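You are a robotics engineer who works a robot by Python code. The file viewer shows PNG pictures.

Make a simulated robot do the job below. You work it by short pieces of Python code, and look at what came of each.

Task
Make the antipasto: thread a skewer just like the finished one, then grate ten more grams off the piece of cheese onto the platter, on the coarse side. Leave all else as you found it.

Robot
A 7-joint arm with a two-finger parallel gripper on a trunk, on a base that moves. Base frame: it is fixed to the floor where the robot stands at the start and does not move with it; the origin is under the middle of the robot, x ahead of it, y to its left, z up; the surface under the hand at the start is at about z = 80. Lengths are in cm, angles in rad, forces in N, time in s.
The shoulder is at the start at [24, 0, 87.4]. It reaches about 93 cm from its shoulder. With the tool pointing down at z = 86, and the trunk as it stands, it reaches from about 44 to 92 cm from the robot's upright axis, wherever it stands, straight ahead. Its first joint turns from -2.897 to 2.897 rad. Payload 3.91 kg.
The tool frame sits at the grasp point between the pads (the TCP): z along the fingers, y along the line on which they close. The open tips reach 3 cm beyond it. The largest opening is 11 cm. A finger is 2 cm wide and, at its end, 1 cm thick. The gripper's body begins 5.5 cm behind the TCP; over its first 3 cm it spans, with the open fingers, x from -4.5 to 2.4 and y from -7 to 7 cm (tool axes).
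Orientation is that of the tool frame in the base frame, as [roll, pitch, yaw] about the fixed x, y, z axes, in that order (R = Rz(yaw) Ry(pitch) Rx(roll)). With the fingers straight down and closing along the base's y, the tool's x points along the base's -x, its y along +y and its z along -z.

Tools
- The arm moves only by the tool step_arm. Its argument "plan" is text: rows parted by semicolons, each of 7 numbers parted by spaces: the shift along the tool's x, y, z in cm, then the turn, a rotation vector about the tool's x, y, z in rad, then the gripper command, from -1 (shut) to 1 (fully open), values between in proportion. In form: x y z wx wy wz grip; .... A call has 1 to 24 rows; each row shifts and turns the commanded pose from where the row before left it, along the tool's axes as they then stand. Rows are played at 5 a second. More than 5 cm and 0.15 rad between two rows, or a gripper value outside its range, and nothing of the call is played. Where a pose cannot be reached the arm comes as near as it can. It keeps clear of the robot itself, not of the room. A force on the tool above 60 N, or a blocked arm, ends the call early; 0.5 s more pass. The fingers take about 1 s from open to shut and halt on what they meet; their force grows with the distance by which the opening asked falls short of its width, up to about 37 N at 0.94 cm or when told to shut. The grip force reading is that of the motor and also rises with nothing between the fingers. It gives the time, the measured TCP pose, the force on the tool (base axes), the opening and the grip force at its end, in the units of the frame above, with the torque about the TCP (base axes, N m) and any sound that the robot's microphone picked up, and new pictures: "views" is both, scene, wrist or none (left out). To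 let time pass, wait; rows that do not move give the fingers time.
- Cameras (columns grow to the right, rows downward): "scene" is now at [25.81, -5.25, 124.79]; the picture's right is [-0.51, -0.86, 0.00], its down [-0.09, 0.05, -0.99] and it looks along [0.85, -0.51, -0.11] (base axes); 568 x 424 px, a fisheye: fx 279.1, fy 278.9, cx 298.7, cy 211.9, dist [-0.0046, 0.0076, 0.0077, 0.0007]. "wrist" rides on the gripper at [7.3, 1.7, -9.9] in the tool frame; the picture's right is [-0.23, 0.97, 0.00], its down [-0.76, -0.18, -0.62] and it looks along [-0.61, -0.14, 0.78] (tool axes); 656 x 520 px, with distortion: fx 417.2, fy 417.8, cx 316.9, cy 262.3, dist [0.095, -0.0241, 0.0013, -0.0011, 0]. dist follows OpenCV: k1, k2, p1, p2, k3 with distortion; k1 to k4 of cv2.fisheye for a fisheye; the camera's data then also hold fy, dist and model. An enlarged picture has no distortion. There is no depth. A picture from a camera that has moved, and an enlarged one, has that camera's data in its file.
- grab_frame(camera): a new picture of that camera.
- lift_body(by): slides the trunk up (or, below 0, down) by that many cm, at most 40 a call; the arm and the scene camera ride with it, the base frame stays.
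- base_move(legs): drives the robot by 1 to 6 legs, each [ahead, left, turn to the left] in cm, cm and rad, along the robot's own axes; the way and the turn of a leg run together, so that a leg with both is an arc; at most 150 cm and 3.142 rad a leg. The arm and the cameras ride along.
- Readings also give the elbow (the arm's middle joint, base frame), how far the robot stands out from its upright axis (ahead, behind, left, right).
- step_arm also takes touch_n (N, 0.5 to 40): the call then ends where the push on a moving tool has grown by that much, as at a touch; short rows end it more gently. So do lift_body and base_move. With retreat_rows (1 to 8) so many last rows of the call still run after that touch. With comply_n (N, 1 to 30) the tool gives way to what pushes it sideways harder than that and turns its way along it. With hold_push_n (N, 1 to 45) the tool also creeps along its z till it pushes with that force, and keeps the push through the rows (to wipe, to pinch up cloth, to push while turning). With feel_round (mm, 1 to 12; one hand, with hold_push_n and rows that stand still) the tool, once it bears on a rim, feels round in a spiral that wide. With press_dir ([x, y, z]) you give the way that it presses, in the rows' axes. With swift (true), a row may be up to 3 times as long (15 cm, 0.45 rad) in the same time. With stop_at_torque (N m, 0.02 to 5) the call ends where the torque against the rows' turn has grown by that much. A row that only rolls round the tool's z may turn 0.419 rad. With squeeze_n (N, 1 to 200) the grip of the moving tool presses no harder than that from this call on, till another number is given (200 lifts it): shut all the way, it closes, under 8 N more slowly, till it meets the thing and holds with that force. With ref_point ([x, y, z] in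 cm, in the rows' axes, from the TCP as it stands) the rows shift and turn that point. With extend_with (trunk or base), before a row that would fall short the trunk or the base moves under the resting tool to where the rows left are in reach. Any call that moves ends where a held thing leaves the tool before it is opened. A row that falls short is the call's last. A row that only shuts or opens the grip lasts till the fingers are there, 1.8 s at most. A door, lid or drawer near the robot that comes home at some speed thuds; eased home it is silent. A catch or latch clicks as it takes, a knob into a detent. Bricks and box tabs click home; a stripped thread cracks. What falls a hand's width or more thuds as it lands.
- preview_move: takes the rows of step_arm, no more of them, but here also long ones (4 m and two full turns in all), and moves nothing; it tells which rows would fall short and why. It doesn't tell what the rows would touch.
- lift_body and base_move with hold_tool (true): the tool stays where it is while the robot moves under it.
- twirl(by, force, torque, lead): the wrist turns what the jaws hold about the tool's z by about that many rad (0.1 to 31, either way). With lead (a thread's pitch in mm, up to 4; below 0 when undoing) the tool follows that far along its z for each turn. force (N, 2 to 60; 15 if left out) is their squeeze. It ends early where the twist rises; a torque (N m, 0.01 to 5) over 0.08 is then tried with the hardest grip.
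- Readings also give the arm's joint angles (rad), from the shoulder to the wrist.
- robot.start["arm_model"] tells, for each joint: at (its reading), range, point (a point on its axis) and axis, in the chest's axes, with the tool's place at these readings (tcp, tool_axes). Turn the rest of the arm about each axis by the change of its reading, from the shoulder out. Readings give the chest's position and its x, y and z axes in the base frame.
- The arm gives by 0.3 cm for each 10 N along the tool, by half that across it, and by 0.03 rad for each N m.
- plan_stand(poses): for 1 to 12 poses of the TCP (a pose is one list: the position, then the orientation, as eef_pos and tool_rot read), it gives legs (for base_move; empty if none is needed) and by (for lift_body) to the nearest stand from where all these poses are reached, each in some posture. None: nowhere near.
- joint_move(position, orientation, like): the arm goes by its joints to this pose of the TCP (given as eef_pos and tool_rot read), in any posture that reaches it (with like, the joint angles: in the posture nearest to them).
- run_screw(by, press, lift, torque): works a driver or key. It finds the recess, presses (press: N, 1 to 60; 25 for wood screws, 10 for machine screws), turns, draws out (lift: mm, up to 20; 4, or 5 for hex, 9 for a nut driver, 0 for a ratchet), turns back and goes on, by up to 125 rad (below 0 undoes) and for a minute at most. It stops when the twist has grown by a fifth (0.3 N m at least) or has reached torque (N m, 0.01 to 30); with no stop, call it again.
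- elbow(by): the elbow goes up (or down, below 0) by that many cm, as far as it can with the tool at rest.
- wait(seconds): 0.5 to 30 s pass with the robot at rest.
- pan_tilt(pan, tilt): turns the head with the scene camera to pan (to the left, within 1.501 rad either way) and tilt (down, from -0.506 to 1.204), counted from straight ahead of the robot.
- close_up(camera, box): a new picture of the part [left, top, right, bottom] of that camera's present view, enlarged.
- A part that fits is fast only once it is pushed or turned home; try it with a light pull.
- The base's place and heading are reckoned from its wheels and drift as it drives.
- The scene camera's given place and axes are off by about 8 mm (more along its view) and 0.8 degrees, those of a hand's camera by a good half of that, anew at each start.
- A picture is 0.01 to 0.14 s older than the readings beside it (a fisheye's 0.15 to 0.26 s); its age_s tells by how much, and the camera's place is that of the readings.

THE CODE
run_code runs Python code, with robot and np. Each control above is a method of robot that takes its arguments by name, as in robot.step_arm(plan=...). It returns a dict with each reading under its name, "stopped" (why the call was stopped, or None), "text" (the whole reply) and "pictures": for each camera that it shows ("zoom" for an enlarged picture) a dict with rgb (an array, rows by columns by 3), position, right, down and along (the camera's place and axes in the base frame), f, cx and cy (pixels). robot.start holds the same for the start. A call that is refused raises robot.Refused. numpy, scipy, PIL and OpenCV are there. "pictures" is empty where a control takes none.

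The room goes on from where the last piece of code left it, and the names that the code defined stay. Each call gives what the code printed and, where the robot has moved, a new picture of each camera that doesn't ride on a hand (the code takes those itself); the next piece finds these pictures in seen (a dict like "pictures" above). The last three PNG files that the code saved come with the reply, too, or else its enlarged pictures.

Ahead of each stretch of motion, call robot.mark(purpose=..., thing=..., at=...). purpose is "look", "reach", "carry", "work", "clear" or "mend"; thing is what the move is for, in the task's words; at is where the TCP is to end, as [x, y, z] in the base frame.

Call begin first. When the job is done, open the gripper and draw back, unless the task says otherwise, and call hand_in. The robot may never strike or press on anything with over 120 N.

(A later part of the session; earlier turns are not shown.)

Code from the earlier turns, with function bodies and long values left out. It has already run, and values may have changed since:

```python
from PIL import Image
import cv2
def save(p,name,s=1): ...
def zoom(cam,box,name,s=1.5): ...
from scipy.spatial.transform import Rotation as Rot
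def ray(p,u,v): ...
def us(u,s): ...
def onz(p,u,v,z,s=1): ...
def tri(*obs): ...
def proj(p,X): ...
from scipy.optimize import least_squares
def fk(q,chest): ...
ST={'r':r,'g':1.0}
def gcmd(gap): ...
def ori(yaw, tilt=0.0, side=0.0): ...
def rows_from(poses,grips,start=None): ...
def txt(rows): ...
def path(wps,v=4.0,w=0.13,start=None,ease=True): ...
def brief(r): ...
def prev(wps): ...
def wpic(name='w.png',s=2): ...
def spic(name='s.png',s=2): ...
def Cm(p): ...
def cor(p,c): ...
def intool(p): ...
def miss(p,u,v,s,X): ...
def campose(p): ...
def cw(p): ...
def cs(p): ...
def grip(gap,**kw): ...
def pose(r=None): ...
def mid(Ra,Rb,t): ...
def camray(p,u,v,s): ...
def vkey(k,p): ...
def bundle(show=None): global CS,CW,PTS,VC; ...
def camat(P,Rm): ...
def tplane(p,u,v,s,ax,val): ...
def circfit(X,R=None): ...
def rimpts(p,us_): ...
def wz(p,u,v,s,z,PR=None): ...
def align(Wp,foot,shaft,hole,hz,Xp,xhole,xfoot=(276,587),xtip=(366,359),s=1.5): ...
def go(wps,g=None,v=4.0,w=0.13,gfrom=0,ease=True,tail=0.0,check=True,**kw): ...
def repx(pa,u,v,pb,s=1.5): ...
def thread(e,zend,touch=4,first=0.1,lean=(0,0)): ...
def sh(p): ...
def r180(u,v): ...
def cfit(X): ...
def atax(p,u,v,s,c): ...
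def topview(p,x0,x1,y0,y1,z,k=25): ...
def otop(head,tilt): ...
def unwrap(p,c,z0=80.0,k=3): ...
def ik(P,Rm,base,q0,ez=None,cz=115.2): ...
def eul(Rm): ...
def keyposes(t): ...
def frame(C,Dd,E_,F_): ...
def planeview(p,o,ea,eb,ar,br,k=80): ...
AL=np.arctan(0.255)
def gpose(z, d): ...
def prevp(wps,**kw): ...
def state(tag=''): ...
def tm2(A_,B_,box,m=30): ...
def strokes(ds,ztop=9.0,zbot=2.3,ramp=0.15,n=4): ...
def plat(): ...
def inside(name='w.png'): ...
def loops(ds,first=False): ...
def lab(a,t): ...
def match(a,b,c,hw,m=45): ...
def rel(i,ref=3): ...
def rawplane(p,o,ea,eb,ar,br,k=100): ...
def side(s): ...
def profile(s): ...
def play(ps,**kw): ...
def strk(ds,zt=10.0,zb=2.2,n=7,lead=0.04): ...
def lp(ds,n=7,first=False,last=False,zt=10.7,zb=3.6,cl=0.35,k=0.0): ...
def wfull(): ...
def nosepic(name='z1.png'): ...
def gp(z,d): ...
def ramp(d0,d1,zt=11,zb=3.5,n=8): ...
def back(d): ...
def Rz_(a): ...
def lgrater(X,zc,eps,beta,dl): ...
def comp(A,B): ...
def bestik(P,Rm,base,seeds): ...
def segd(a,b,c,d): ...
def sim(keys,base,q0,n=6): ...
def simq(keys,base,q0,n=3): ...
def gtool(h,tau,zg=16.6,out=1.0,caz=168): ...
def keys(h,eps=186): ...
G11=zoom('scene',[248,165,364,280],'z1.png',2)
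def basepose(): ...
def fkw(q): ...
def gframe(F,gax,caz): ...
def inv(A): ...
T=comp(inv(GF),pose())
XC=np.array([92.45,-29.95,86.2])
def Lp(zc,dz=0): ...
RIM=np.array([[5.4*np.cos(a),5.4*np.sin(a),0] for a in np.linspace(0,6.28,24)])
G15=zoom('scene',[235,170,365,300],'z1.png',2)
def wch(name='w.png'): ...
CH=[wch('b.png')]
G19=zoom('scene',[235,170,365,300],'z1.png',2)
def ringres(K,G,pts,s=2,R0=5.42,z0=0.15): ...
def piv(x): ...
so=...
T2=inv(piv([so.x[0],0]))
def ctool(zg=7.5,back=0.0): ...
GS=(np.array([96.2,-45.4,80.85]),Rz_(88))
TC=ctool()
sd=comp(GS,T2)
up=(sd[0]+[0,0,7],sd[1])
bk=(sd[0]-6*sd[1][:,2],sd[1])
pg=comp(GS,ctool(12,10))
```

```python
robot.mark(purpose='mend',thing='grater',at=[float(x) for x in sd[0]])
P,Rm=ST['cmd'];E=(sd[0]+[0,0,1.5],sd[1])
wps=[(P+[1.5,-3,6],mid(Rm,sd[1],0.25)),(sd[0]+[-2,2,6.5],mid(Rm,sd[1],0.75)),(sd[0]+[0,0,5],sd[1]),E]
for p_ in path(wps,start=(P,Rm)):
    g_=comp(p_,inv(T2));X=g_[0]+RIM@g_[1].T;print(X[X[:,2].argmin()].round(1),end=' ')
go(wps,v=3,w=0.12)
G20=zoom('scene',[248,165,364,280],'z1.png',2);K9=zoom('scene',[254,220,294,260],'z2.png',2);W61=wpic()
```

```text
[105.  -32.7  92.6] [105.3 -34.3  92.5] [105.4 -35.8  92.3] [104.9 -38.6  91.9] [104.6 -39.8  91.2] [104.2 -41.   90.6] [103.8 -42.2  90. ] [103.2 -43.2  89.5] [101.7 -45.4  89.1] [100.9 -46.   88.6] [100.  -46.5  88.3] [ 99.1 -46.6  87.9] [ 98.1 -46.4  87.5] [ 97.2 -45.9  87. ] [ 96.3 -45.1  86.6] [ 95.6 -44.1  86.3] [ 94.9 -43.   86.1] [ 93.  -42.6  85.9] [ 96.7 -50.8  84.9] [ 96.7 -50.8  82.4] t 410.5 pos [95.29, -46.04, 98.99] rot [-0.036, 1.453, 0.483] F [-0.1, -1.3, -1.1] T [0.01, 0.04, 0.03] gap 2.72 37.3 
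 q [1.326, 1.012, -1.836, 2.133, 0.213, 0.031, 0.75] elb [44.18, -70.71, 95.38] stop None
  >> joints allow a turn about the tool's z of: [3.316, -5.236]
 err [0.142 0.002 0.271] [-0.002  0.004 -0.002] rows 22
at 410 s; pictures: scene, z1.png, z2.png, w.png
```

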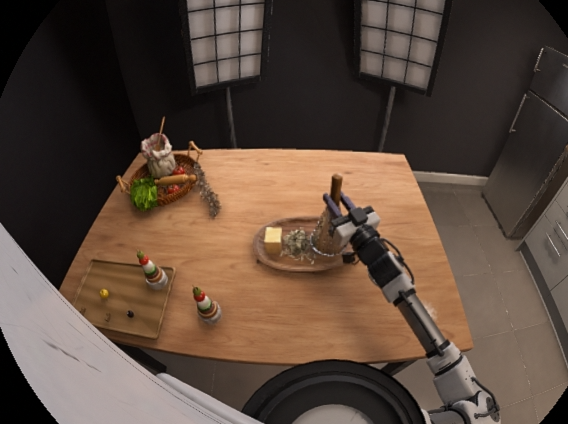

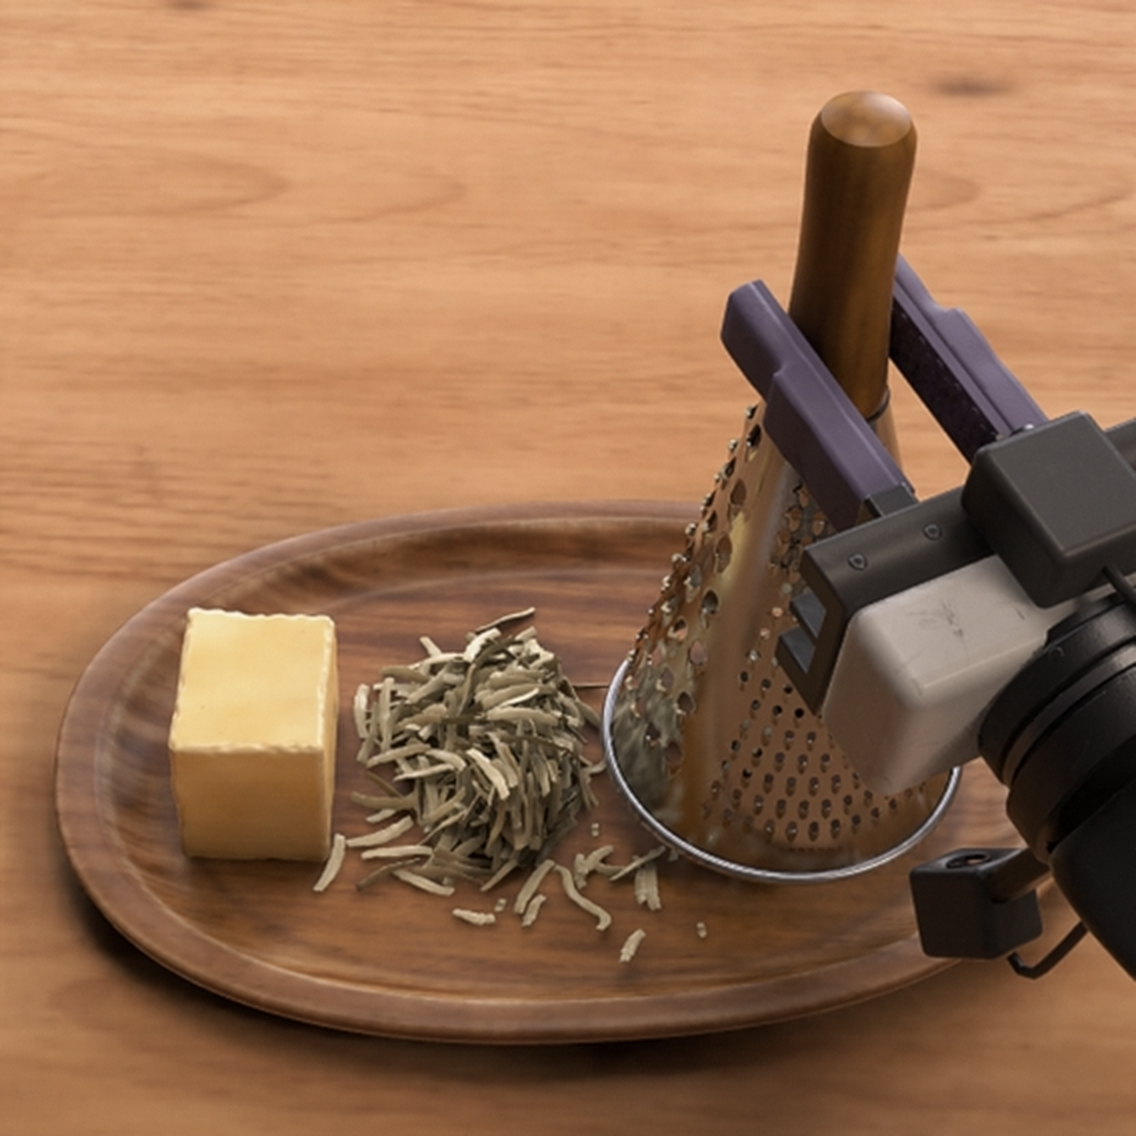

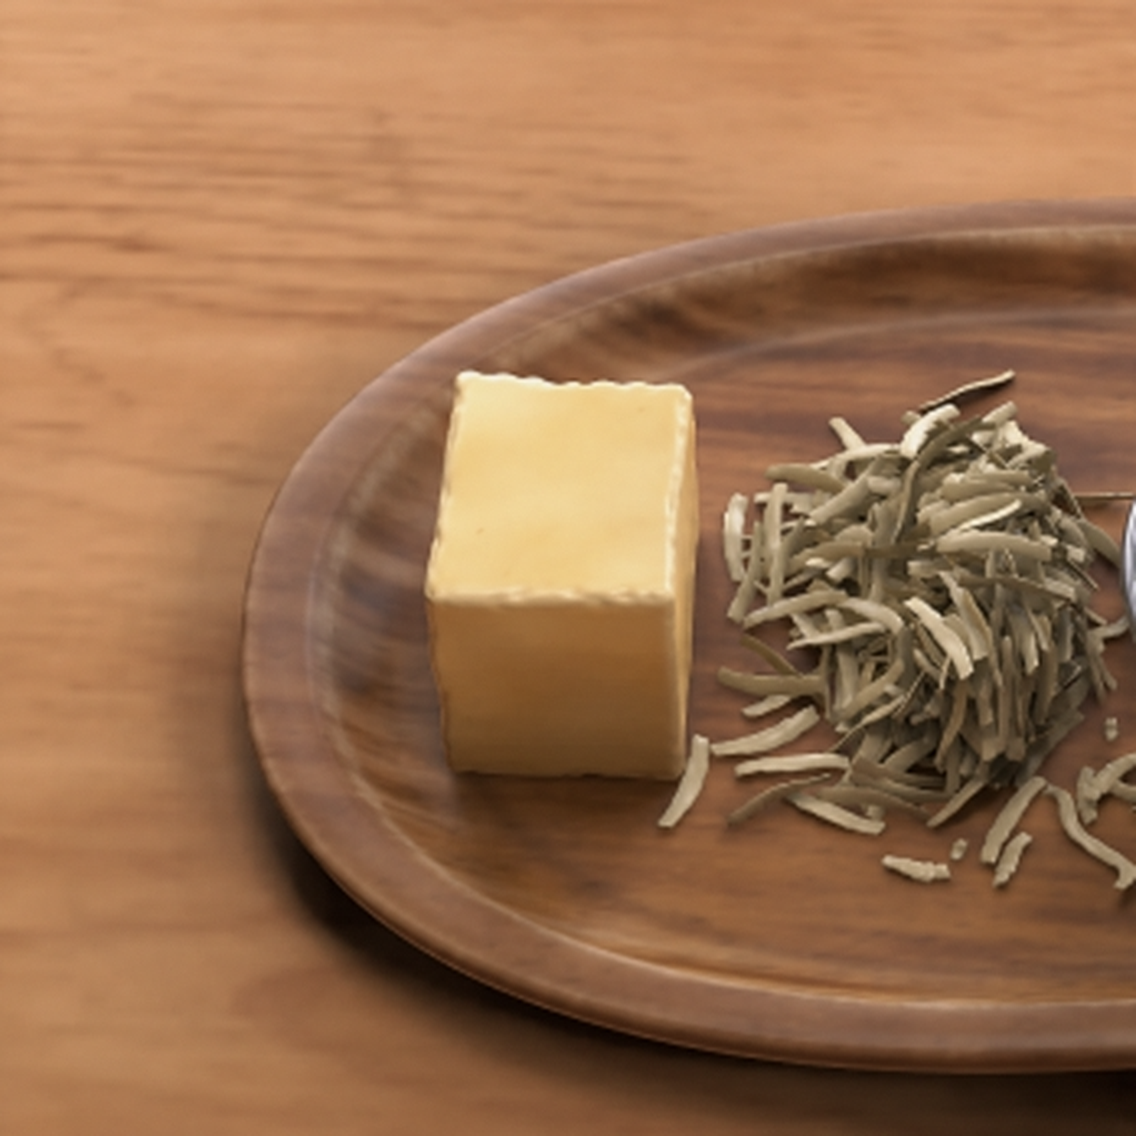

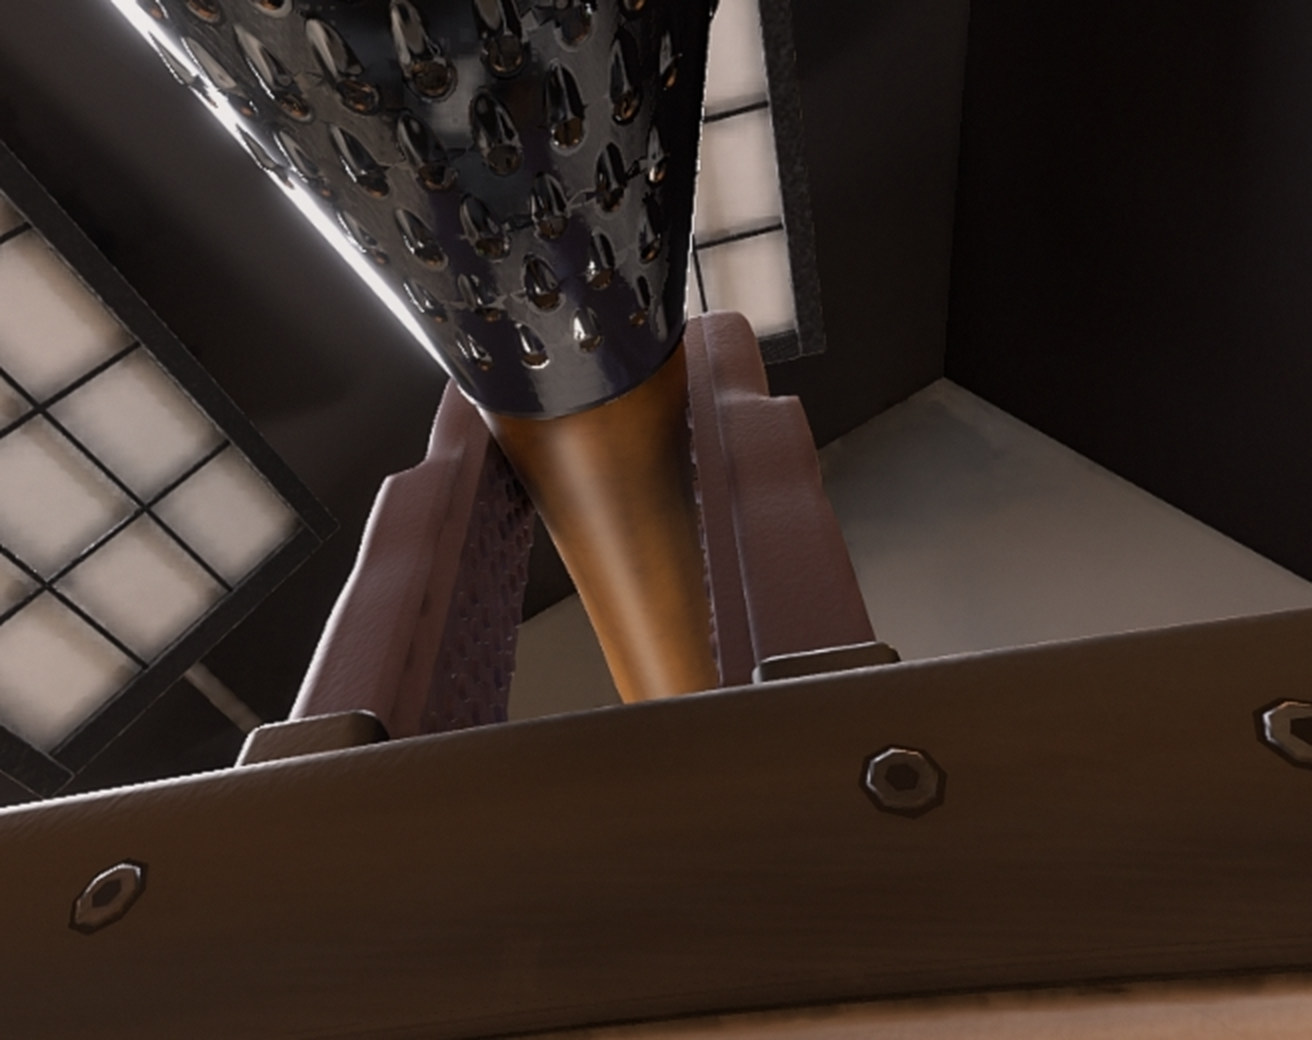

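```python
go([(sd[0]+[0,0,-0.5],sd[1])],v=0.25,ease=False,touch_n=3)
print(comp(pose(),inv(T2))[0])
G21=zoom('scene',[248,165,364,280],'z1.png',2)
```

```text
t 412.5 pos [95.1, -46.05, 97.51] rot [-0.057, 1.446, 0.463] F [-0.6, -0.4, 0.4] T [0.02, -0.05, -0.01] gap 2.72 37.1 
 q [1.34, 0.984, -1.862, 2.114, 0.195, 0.058, 0.73] elb [44.22, -70.01, 94.2] stop stopped in row 8: the force on the tool changed by as much as was asked; the commanded pose now lies on the row's line, as far along as the tool got
  >> joints allow a turn about the tool's z of: [3.316, -5.236]
  >> stopped in row 8: the force on the tool changed by as much as was asked; the commanded pose now lies on the row's line, as far along as the tool got
 err [ 0.041 -0.04   0.842] [-0.002 -0.003 -0.003] rows 8
[ 96.294 -45.472  81.198]
at 413 s; pictures: scene, z1.png
```

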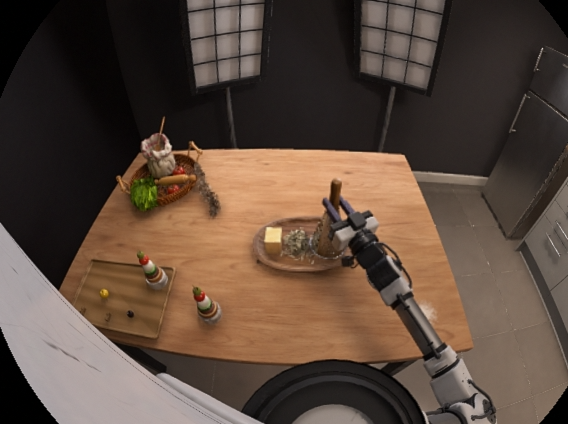

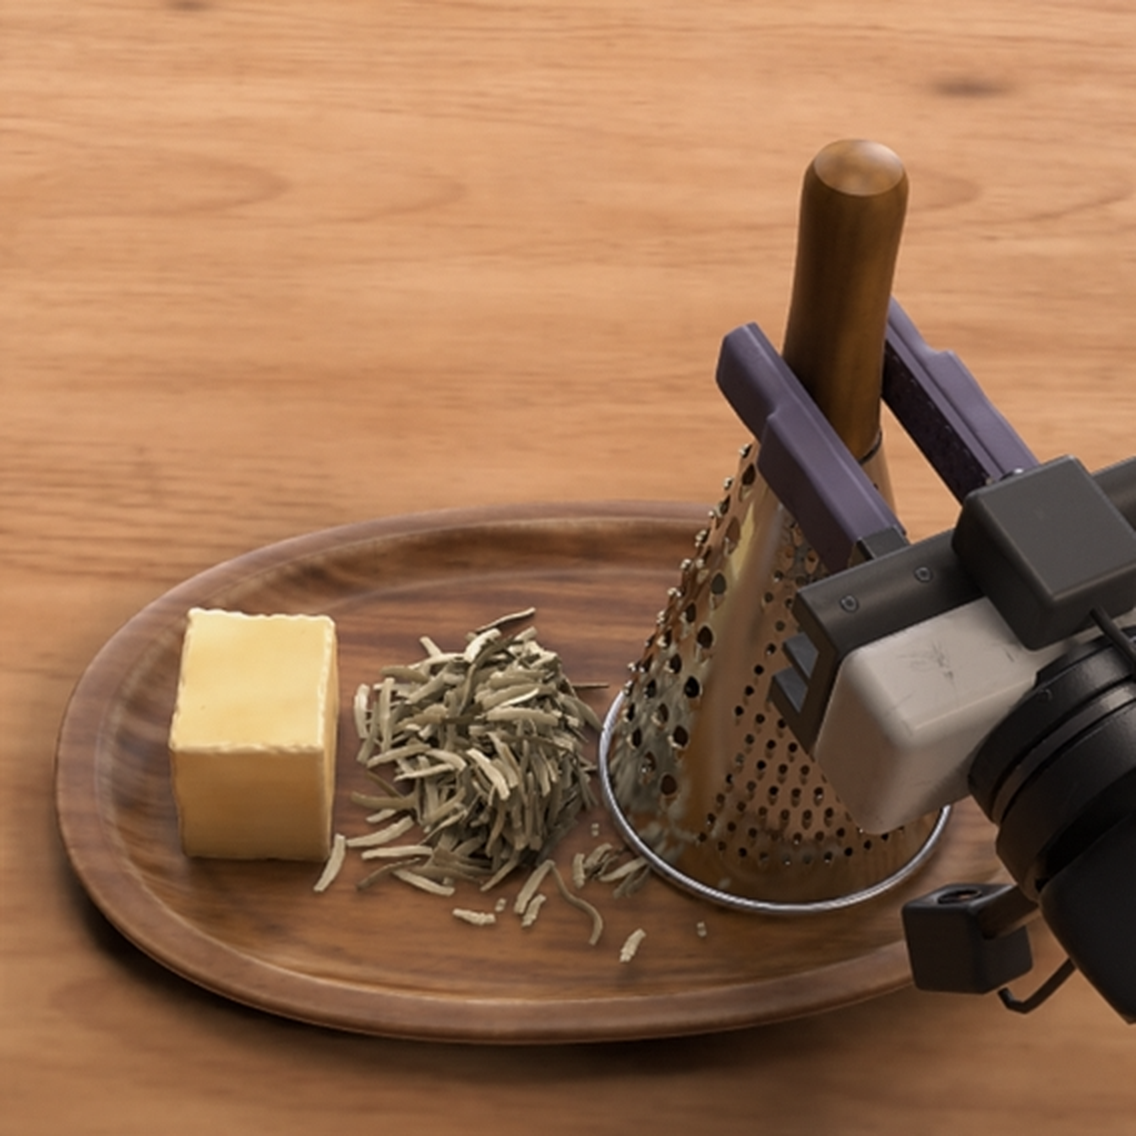

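```python
grip(5.5)
P,Rm=pose();GS=(np.array([96.25,-45.5,80.9]),Rz_(88))
pg=comp(GS,ctool(8.5,10.5));q0=np.array(ST['r']['joint angles'])
q1,e,_,_=ik(*pg,basepose(),[0.6,1.53,-1.95,1.27,-0.12,1.6,-1.98]);print(q1,e)
wps=[(P-5*Rm[:,2],Rm)]
for t in np.linspace(0,1,7)[1:-1]:
    R_=fkw(q0+(q1-q0)*t)[1];hz=R_[:,2]*[1,1,0];hz/=np.linalg.norm(hz)
    wps.append((GS[0]-8.5*hz+[0,0,16-5*t],R_));print(wps[-1][0].round(1),R_[:,2].round(2),R_[:,0].round(2))
wps.append(pg)
robot.mark(purpose='reach',thing='grater',at=[float(x) for x in comp(GS,TC)[0]])
go(wps,g=1.0,gfrom=8,v=3.5,w=0.135)
W62=wpic();G22=zoom('scene',[280,165,395,280],'z1.png',2)
```

```text
t 417.8 pos [95.03, -45.92, 97.61] rot [-0.056, 1.449, 0.463] F [-0.4, -0.5, 0.9] T [-0.01, -0.01, 0.01] gap 5.51 0.1 
 q [1.337, 0.984, -1.861, 2.112, 0.195, 0.056, 0.73] elb [44.52, -70.33, 94.08] stop None
  >> mean force: [0.12, 0.19, 0.08]
  >> joints allow a turn about the tool's z of: [3.316, -5.236]
[ 0.787  1.479 -1.997  1.192 -0.119  1.387 -1.971] 1.3217366109758374e-14
[ 89.6 -50.8  96.1] [0.78 0.62 0.12] [ 0.41 -0.36 -0.84]
[ 90.5 -51.8  95.2] [0.67 0.74 0.09] [ 0.69 -0.58 -0.43]
[ 91.7 -52.7  94.4] [0.53 0.84 0.03] [ 0.84 -0.54  0.1 ]
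[ 93.  -53.4  93.6] [ 0.38  0.92 -0.05] [ 0.76 -0.28  0.58]
[ 94.5 -53.8  92.7] [ 0.21  0.97 -0.14] [0.46 0.03 0.89]
t 424.5 pos [95.97, -53.41, 90.55] rot [-3.128, -1.327, 1.527] F [0.2, -0.4, 0.1] T [-0.01, 0.0, -0.01] gap 11.01 0.0 
 q [0.833, 1.058, -1.365, 1.189, -0.794, 1.581, -1.588] elb [59.7, -68.53, 97.75] stop None
  >> joints allow a turn about the tool's z of: [5.236, -1.571]
 err [ 0.03   0.048 -0.048] [0.006 0.003 0.004] rows 27
at 426 s; pictures: scene, w.png, z1.png
```

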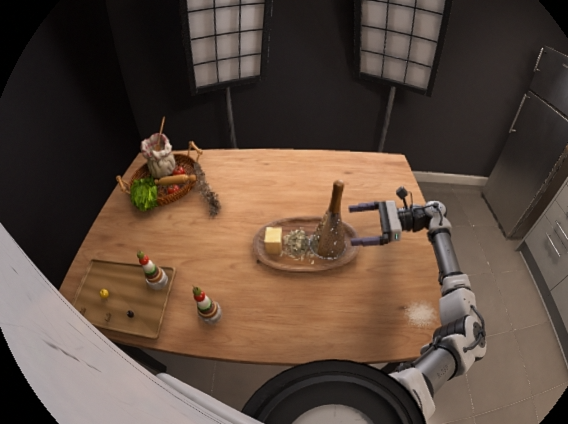

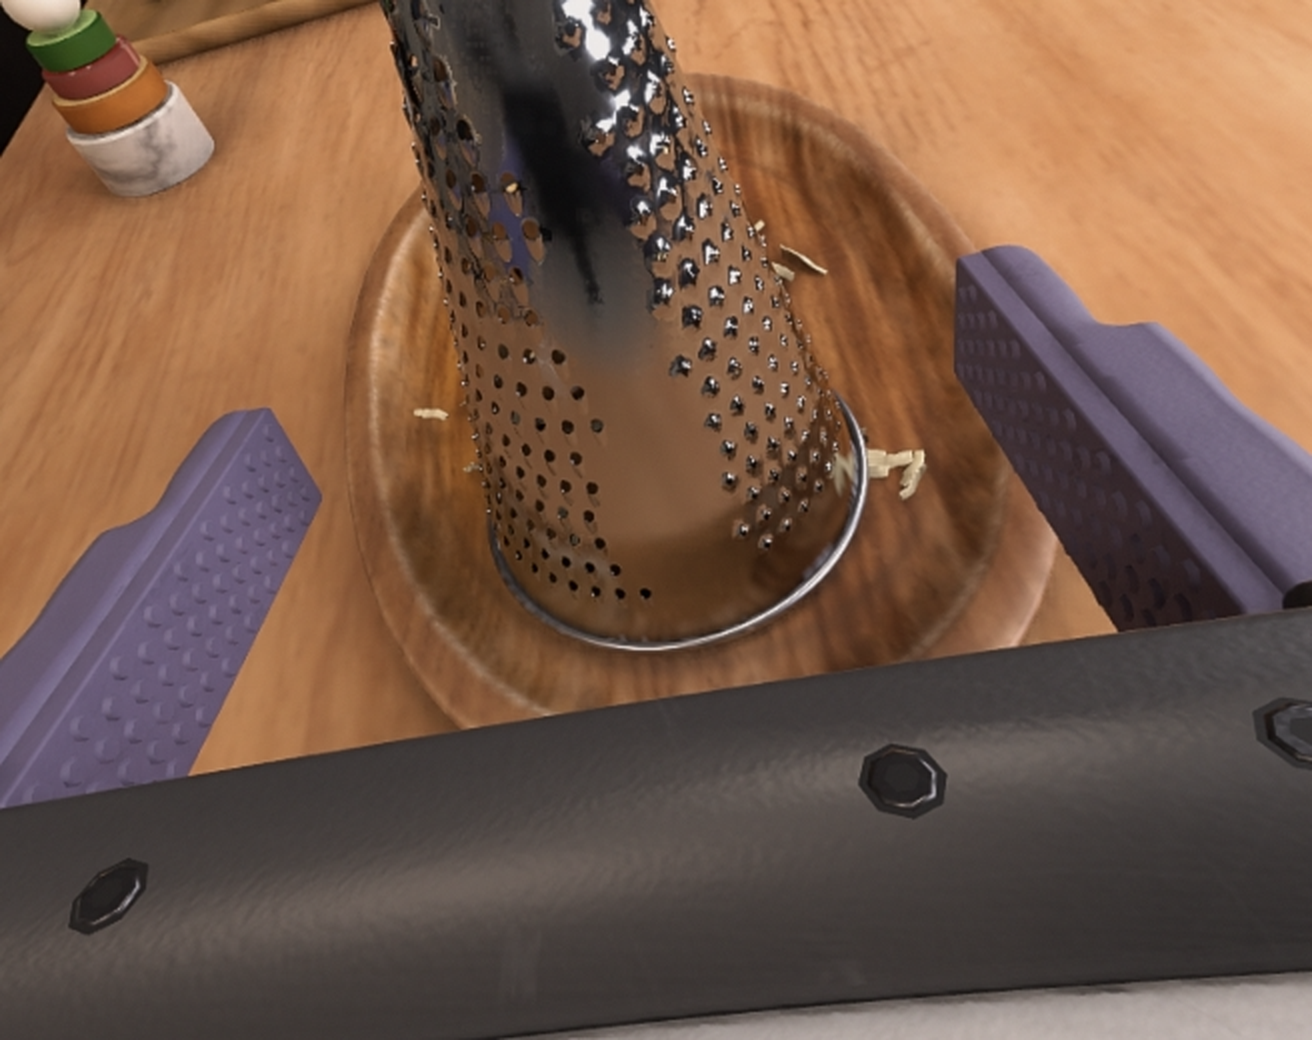

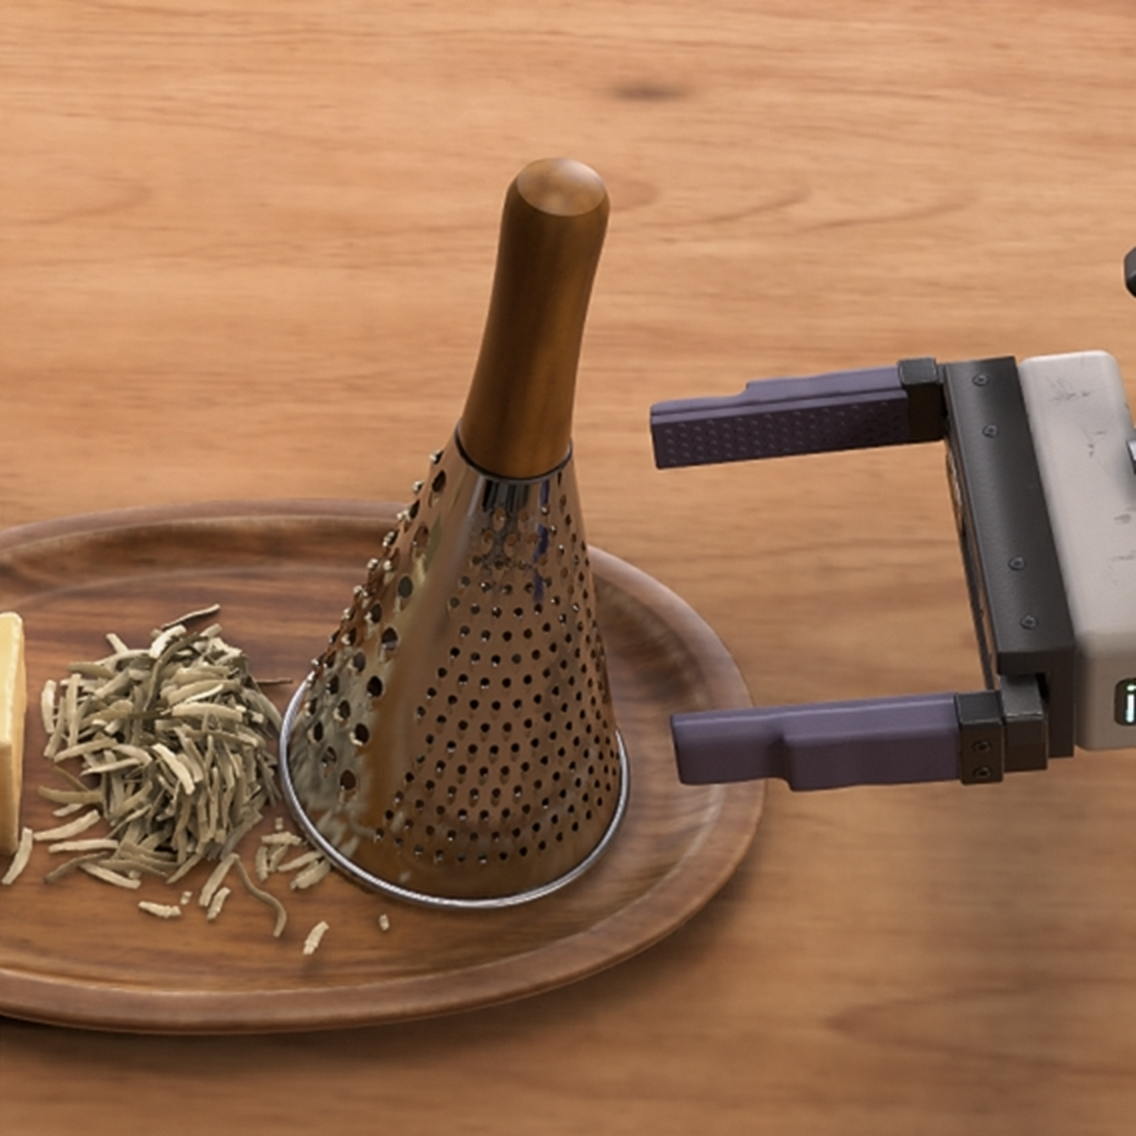

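```python
f1=cfit([onz(cw(W62),u,v,81.05,2) for u,v in ((492,540),(520,600),(580,637),(650,646),(720,635),(790,599),(845,538),(862,470))]);print(f1)
f2=cfit([onz(cs(G22),u,v,81.05,2) for u,v in ((285,735),(288,790),(325,852),(400,893),(470,904),(545,890),(605,845),(626,780))]);print(f2)
print('top',onz(cs(G22),562,187,104.65,2),'collar',onz(cs(G22),514,438,95.45,2))
a=unwrap(cs(G22),f2[0][:2],80.85);W62a=robot.close_up(camera='wrist',box=[110,0,550,349])['pictures']['zoom'];b=unwrap(cw(W62a),f1[0][:2],80.85);c=unwrap(cs(G11),(98.55,-44.25),81.0)
Image.fromarray(np.vstack([a,b,c])).save('a.png')
```

```text
(array([ 96.043, -45.085,   5.417]), np.float64(0.023640961005262164))
(array([ 96.12 , -45.408,   5.344]), np.float64(0.03222924456059112))
top [ 95.663 -45.85  104.65 ] collar [ 96.088 -45.703  95.45 ]
at 426 s; pictures: a.png
```

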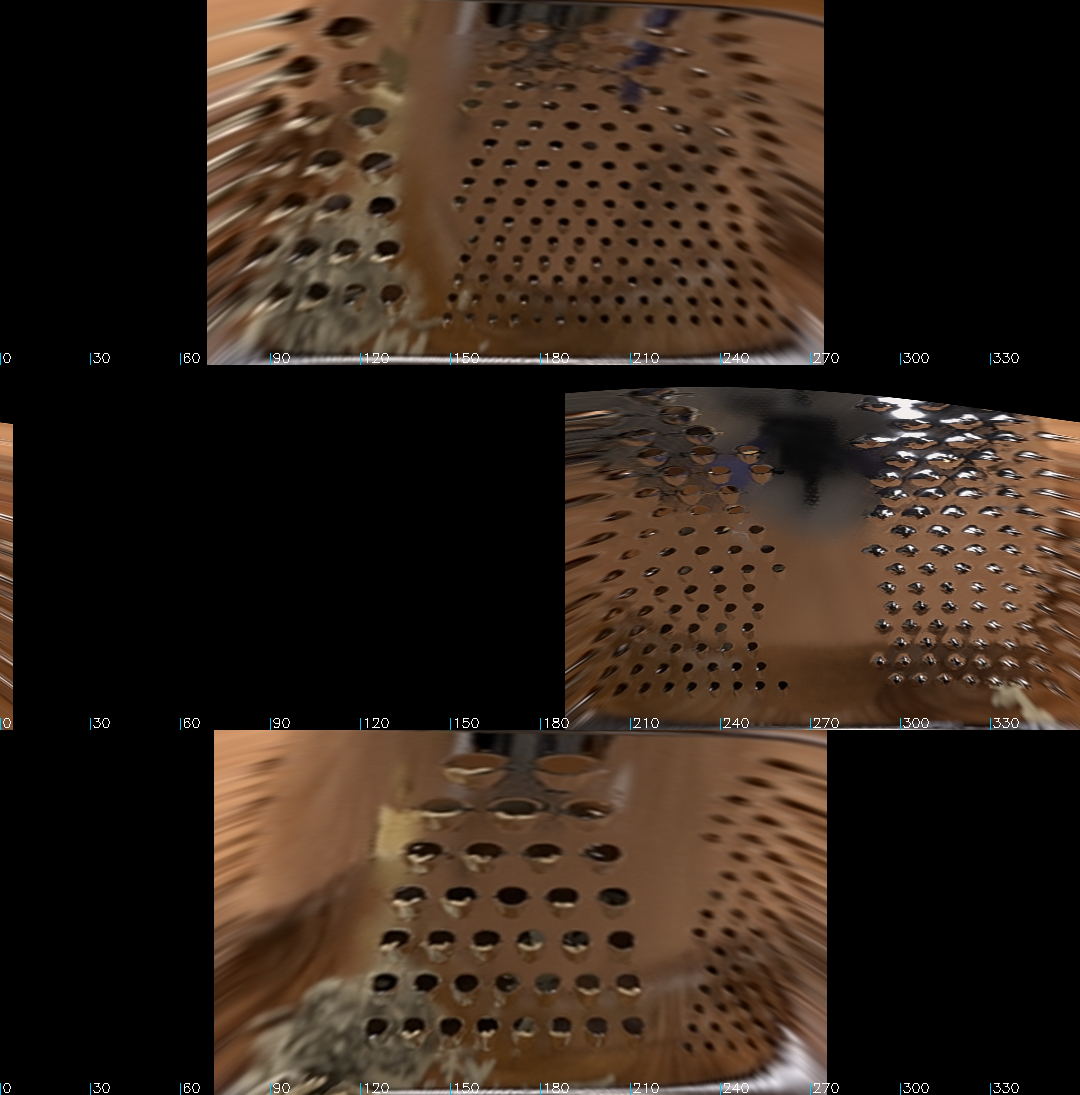

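```python
GS=(np.array([96.07,-45.25,80.85]),Rz_(89))
go([comp(GS,ctool(7.7,4)),comp(GS,ctool(7.5,0.6))],v=2.5)
W63=wpic();G23=zoom('scene',[305,200,375,270],'z1.png',2)
```

```text
t 427.1 pos [95.88, -43.84, 86.86] rot [-3.122, -1.325, 1.539] F [0.4, -0.1, -0.5] T [-0.03, 0.02, -0.02] gap 11.01 0.1 
 q [0.799, 0.967, -1.445, 1.34, -0.859, 1.4, -1.553] elb [60.0, -66.38, 94.83] stop None
  >> joints allow a turn about the tool's z of: [5.411, -1.571]
 err [-0.11   0.036 -0.282] [0.004 0.005 0.004] rows 5
at 428 s; pictures: scene, w.png, z1.png
```

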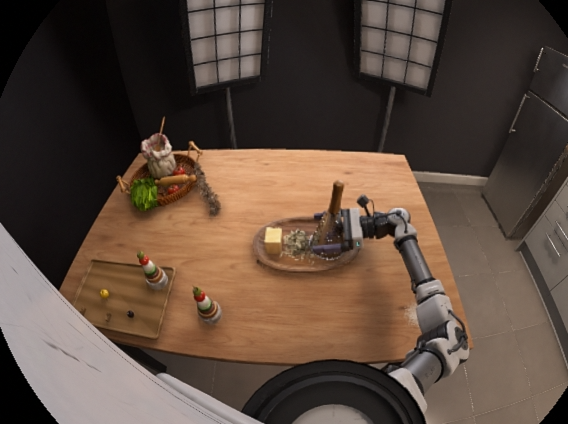

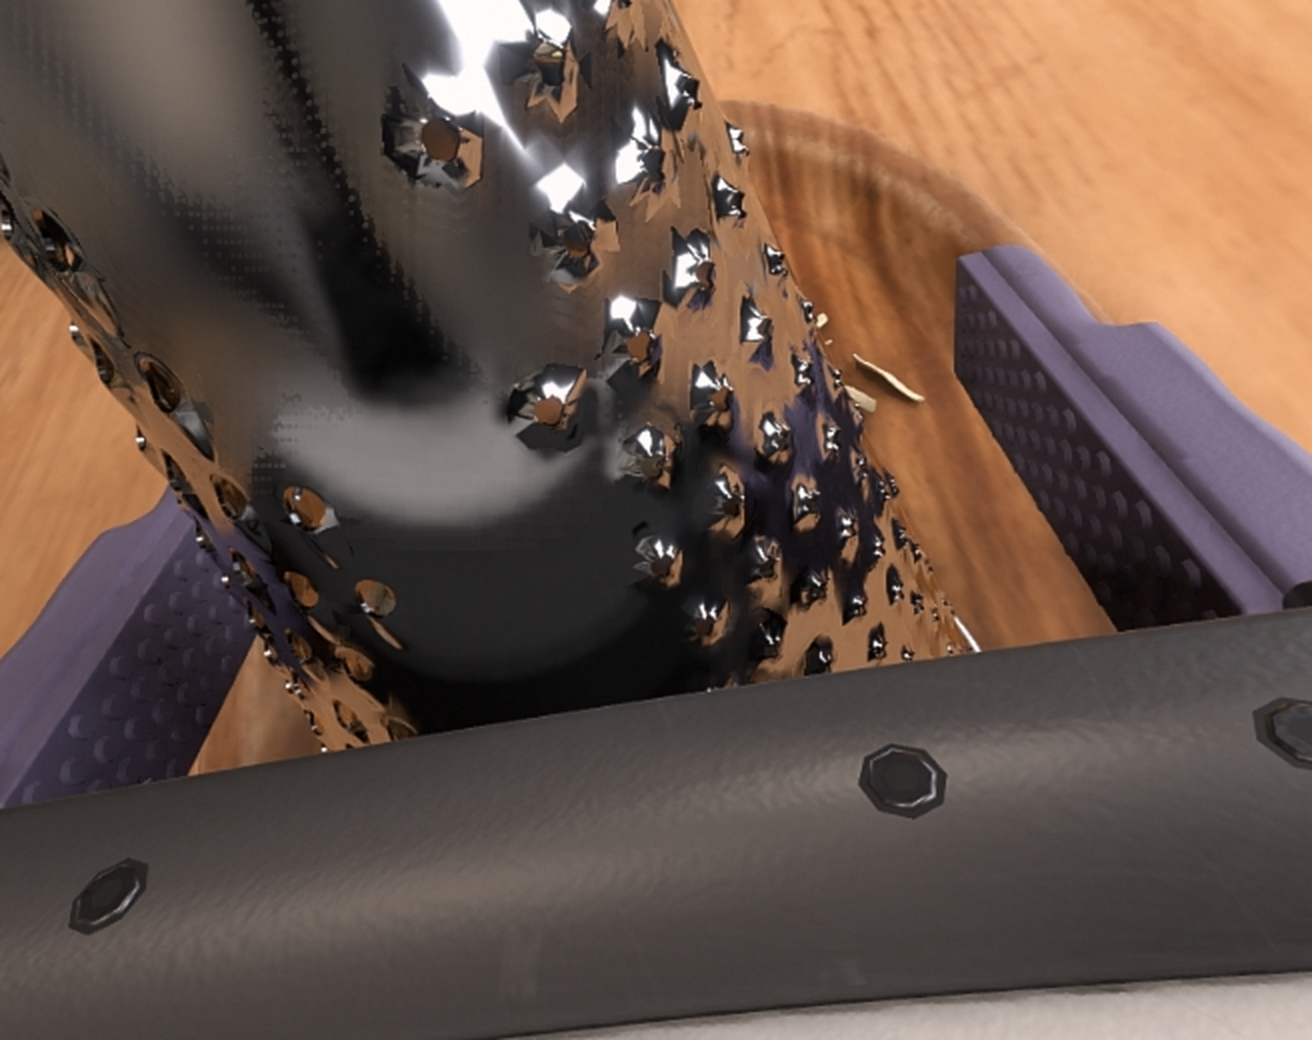

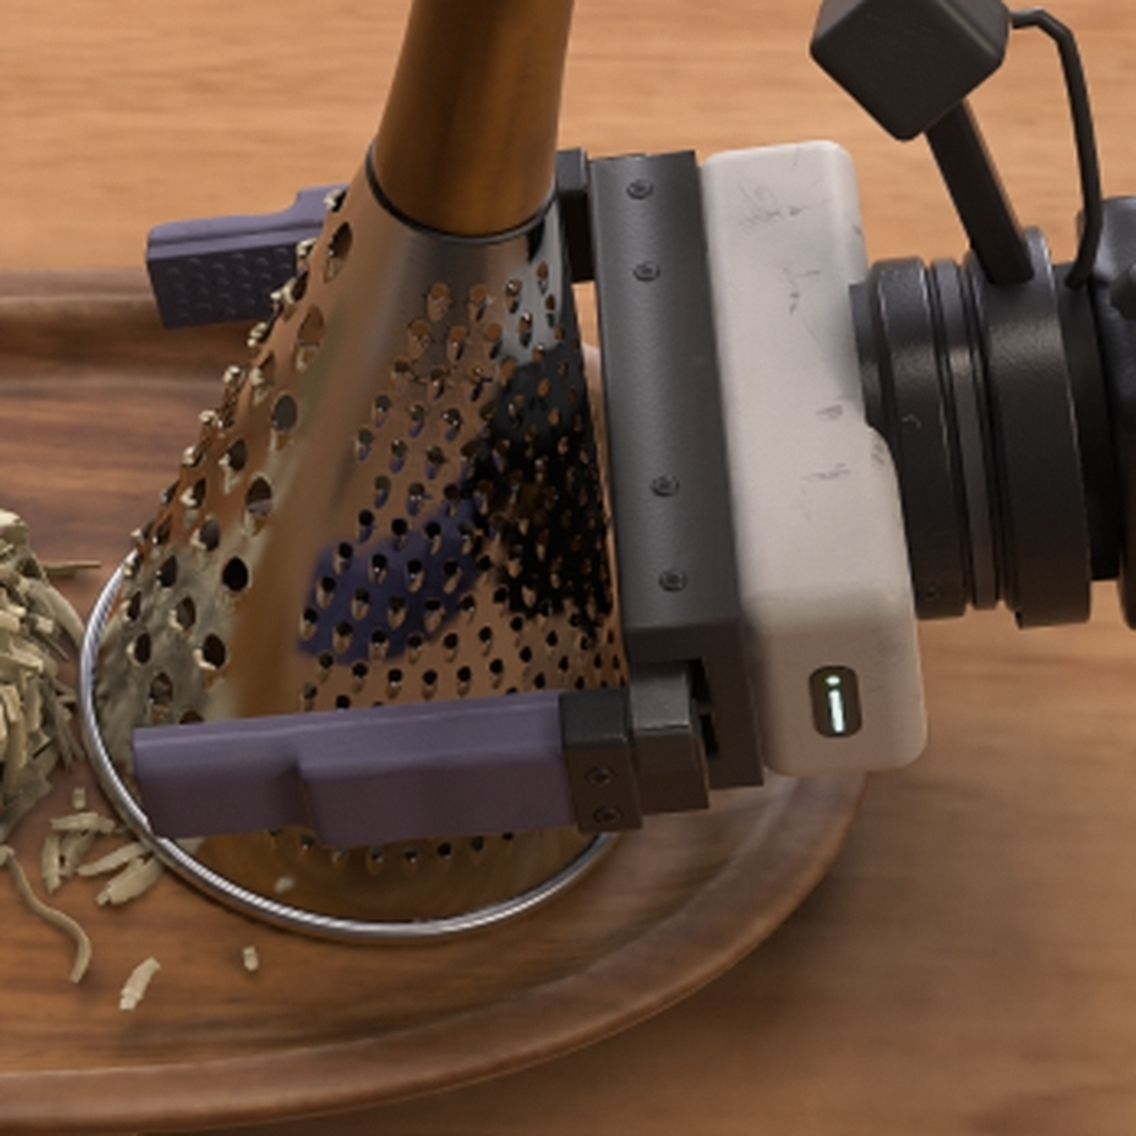

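```python
go([comp((GS[0]+[0.05,0,0.15],GS[1]),ctool(7.5,-0.2))],g=gcmd(8.8),v=0.3,ease=False)
Ga=zoom('scene',[305,200,375,270],'a.png',2)
grip(0)
W64=wpic();G24=zoom('scene',[305,200,375,270],'z1.png',2)
```

```text
t 428.7 pos [96.28, -43.2, 86.84] rot [-3.12, -1.324, 1.536] F [-0.8, -1.1, 0.5] T [-0.02, 0.03, 0.02] gap 8.8 0.0 
 q [0.789, 0.965, -1.445, 1.346, -0.862, 1.384, -1.546] elb [60.07, -66.15, 94.82] stop None
  >> joints allow a turn about the tool's z of: [5.411, -1.571]
 err [ 0.131 -0.022 -0.188] [0.004 0.006 0.005] rows 3
t 431.1 pos [96.27, -43.17, 86.85] rot [-3.12, -1.325, 1.536] F [0.4, -0.8, 0.7] T [0.02, 0.01, 0.01] gap 7.93 36.8 
 q [0.789, 0.963, -1.445, 1.346, -0.862, 1.384, -1.546] elb [60.28, -66.28, 94.92] stop None
  >> mean force: [0.02, -0.26, 0.12]
  >> joints allow a turn about the tool's z of: [5.411, -1.571]
at 432 s; pictures: scene, a.png, w.png, z1.png
```

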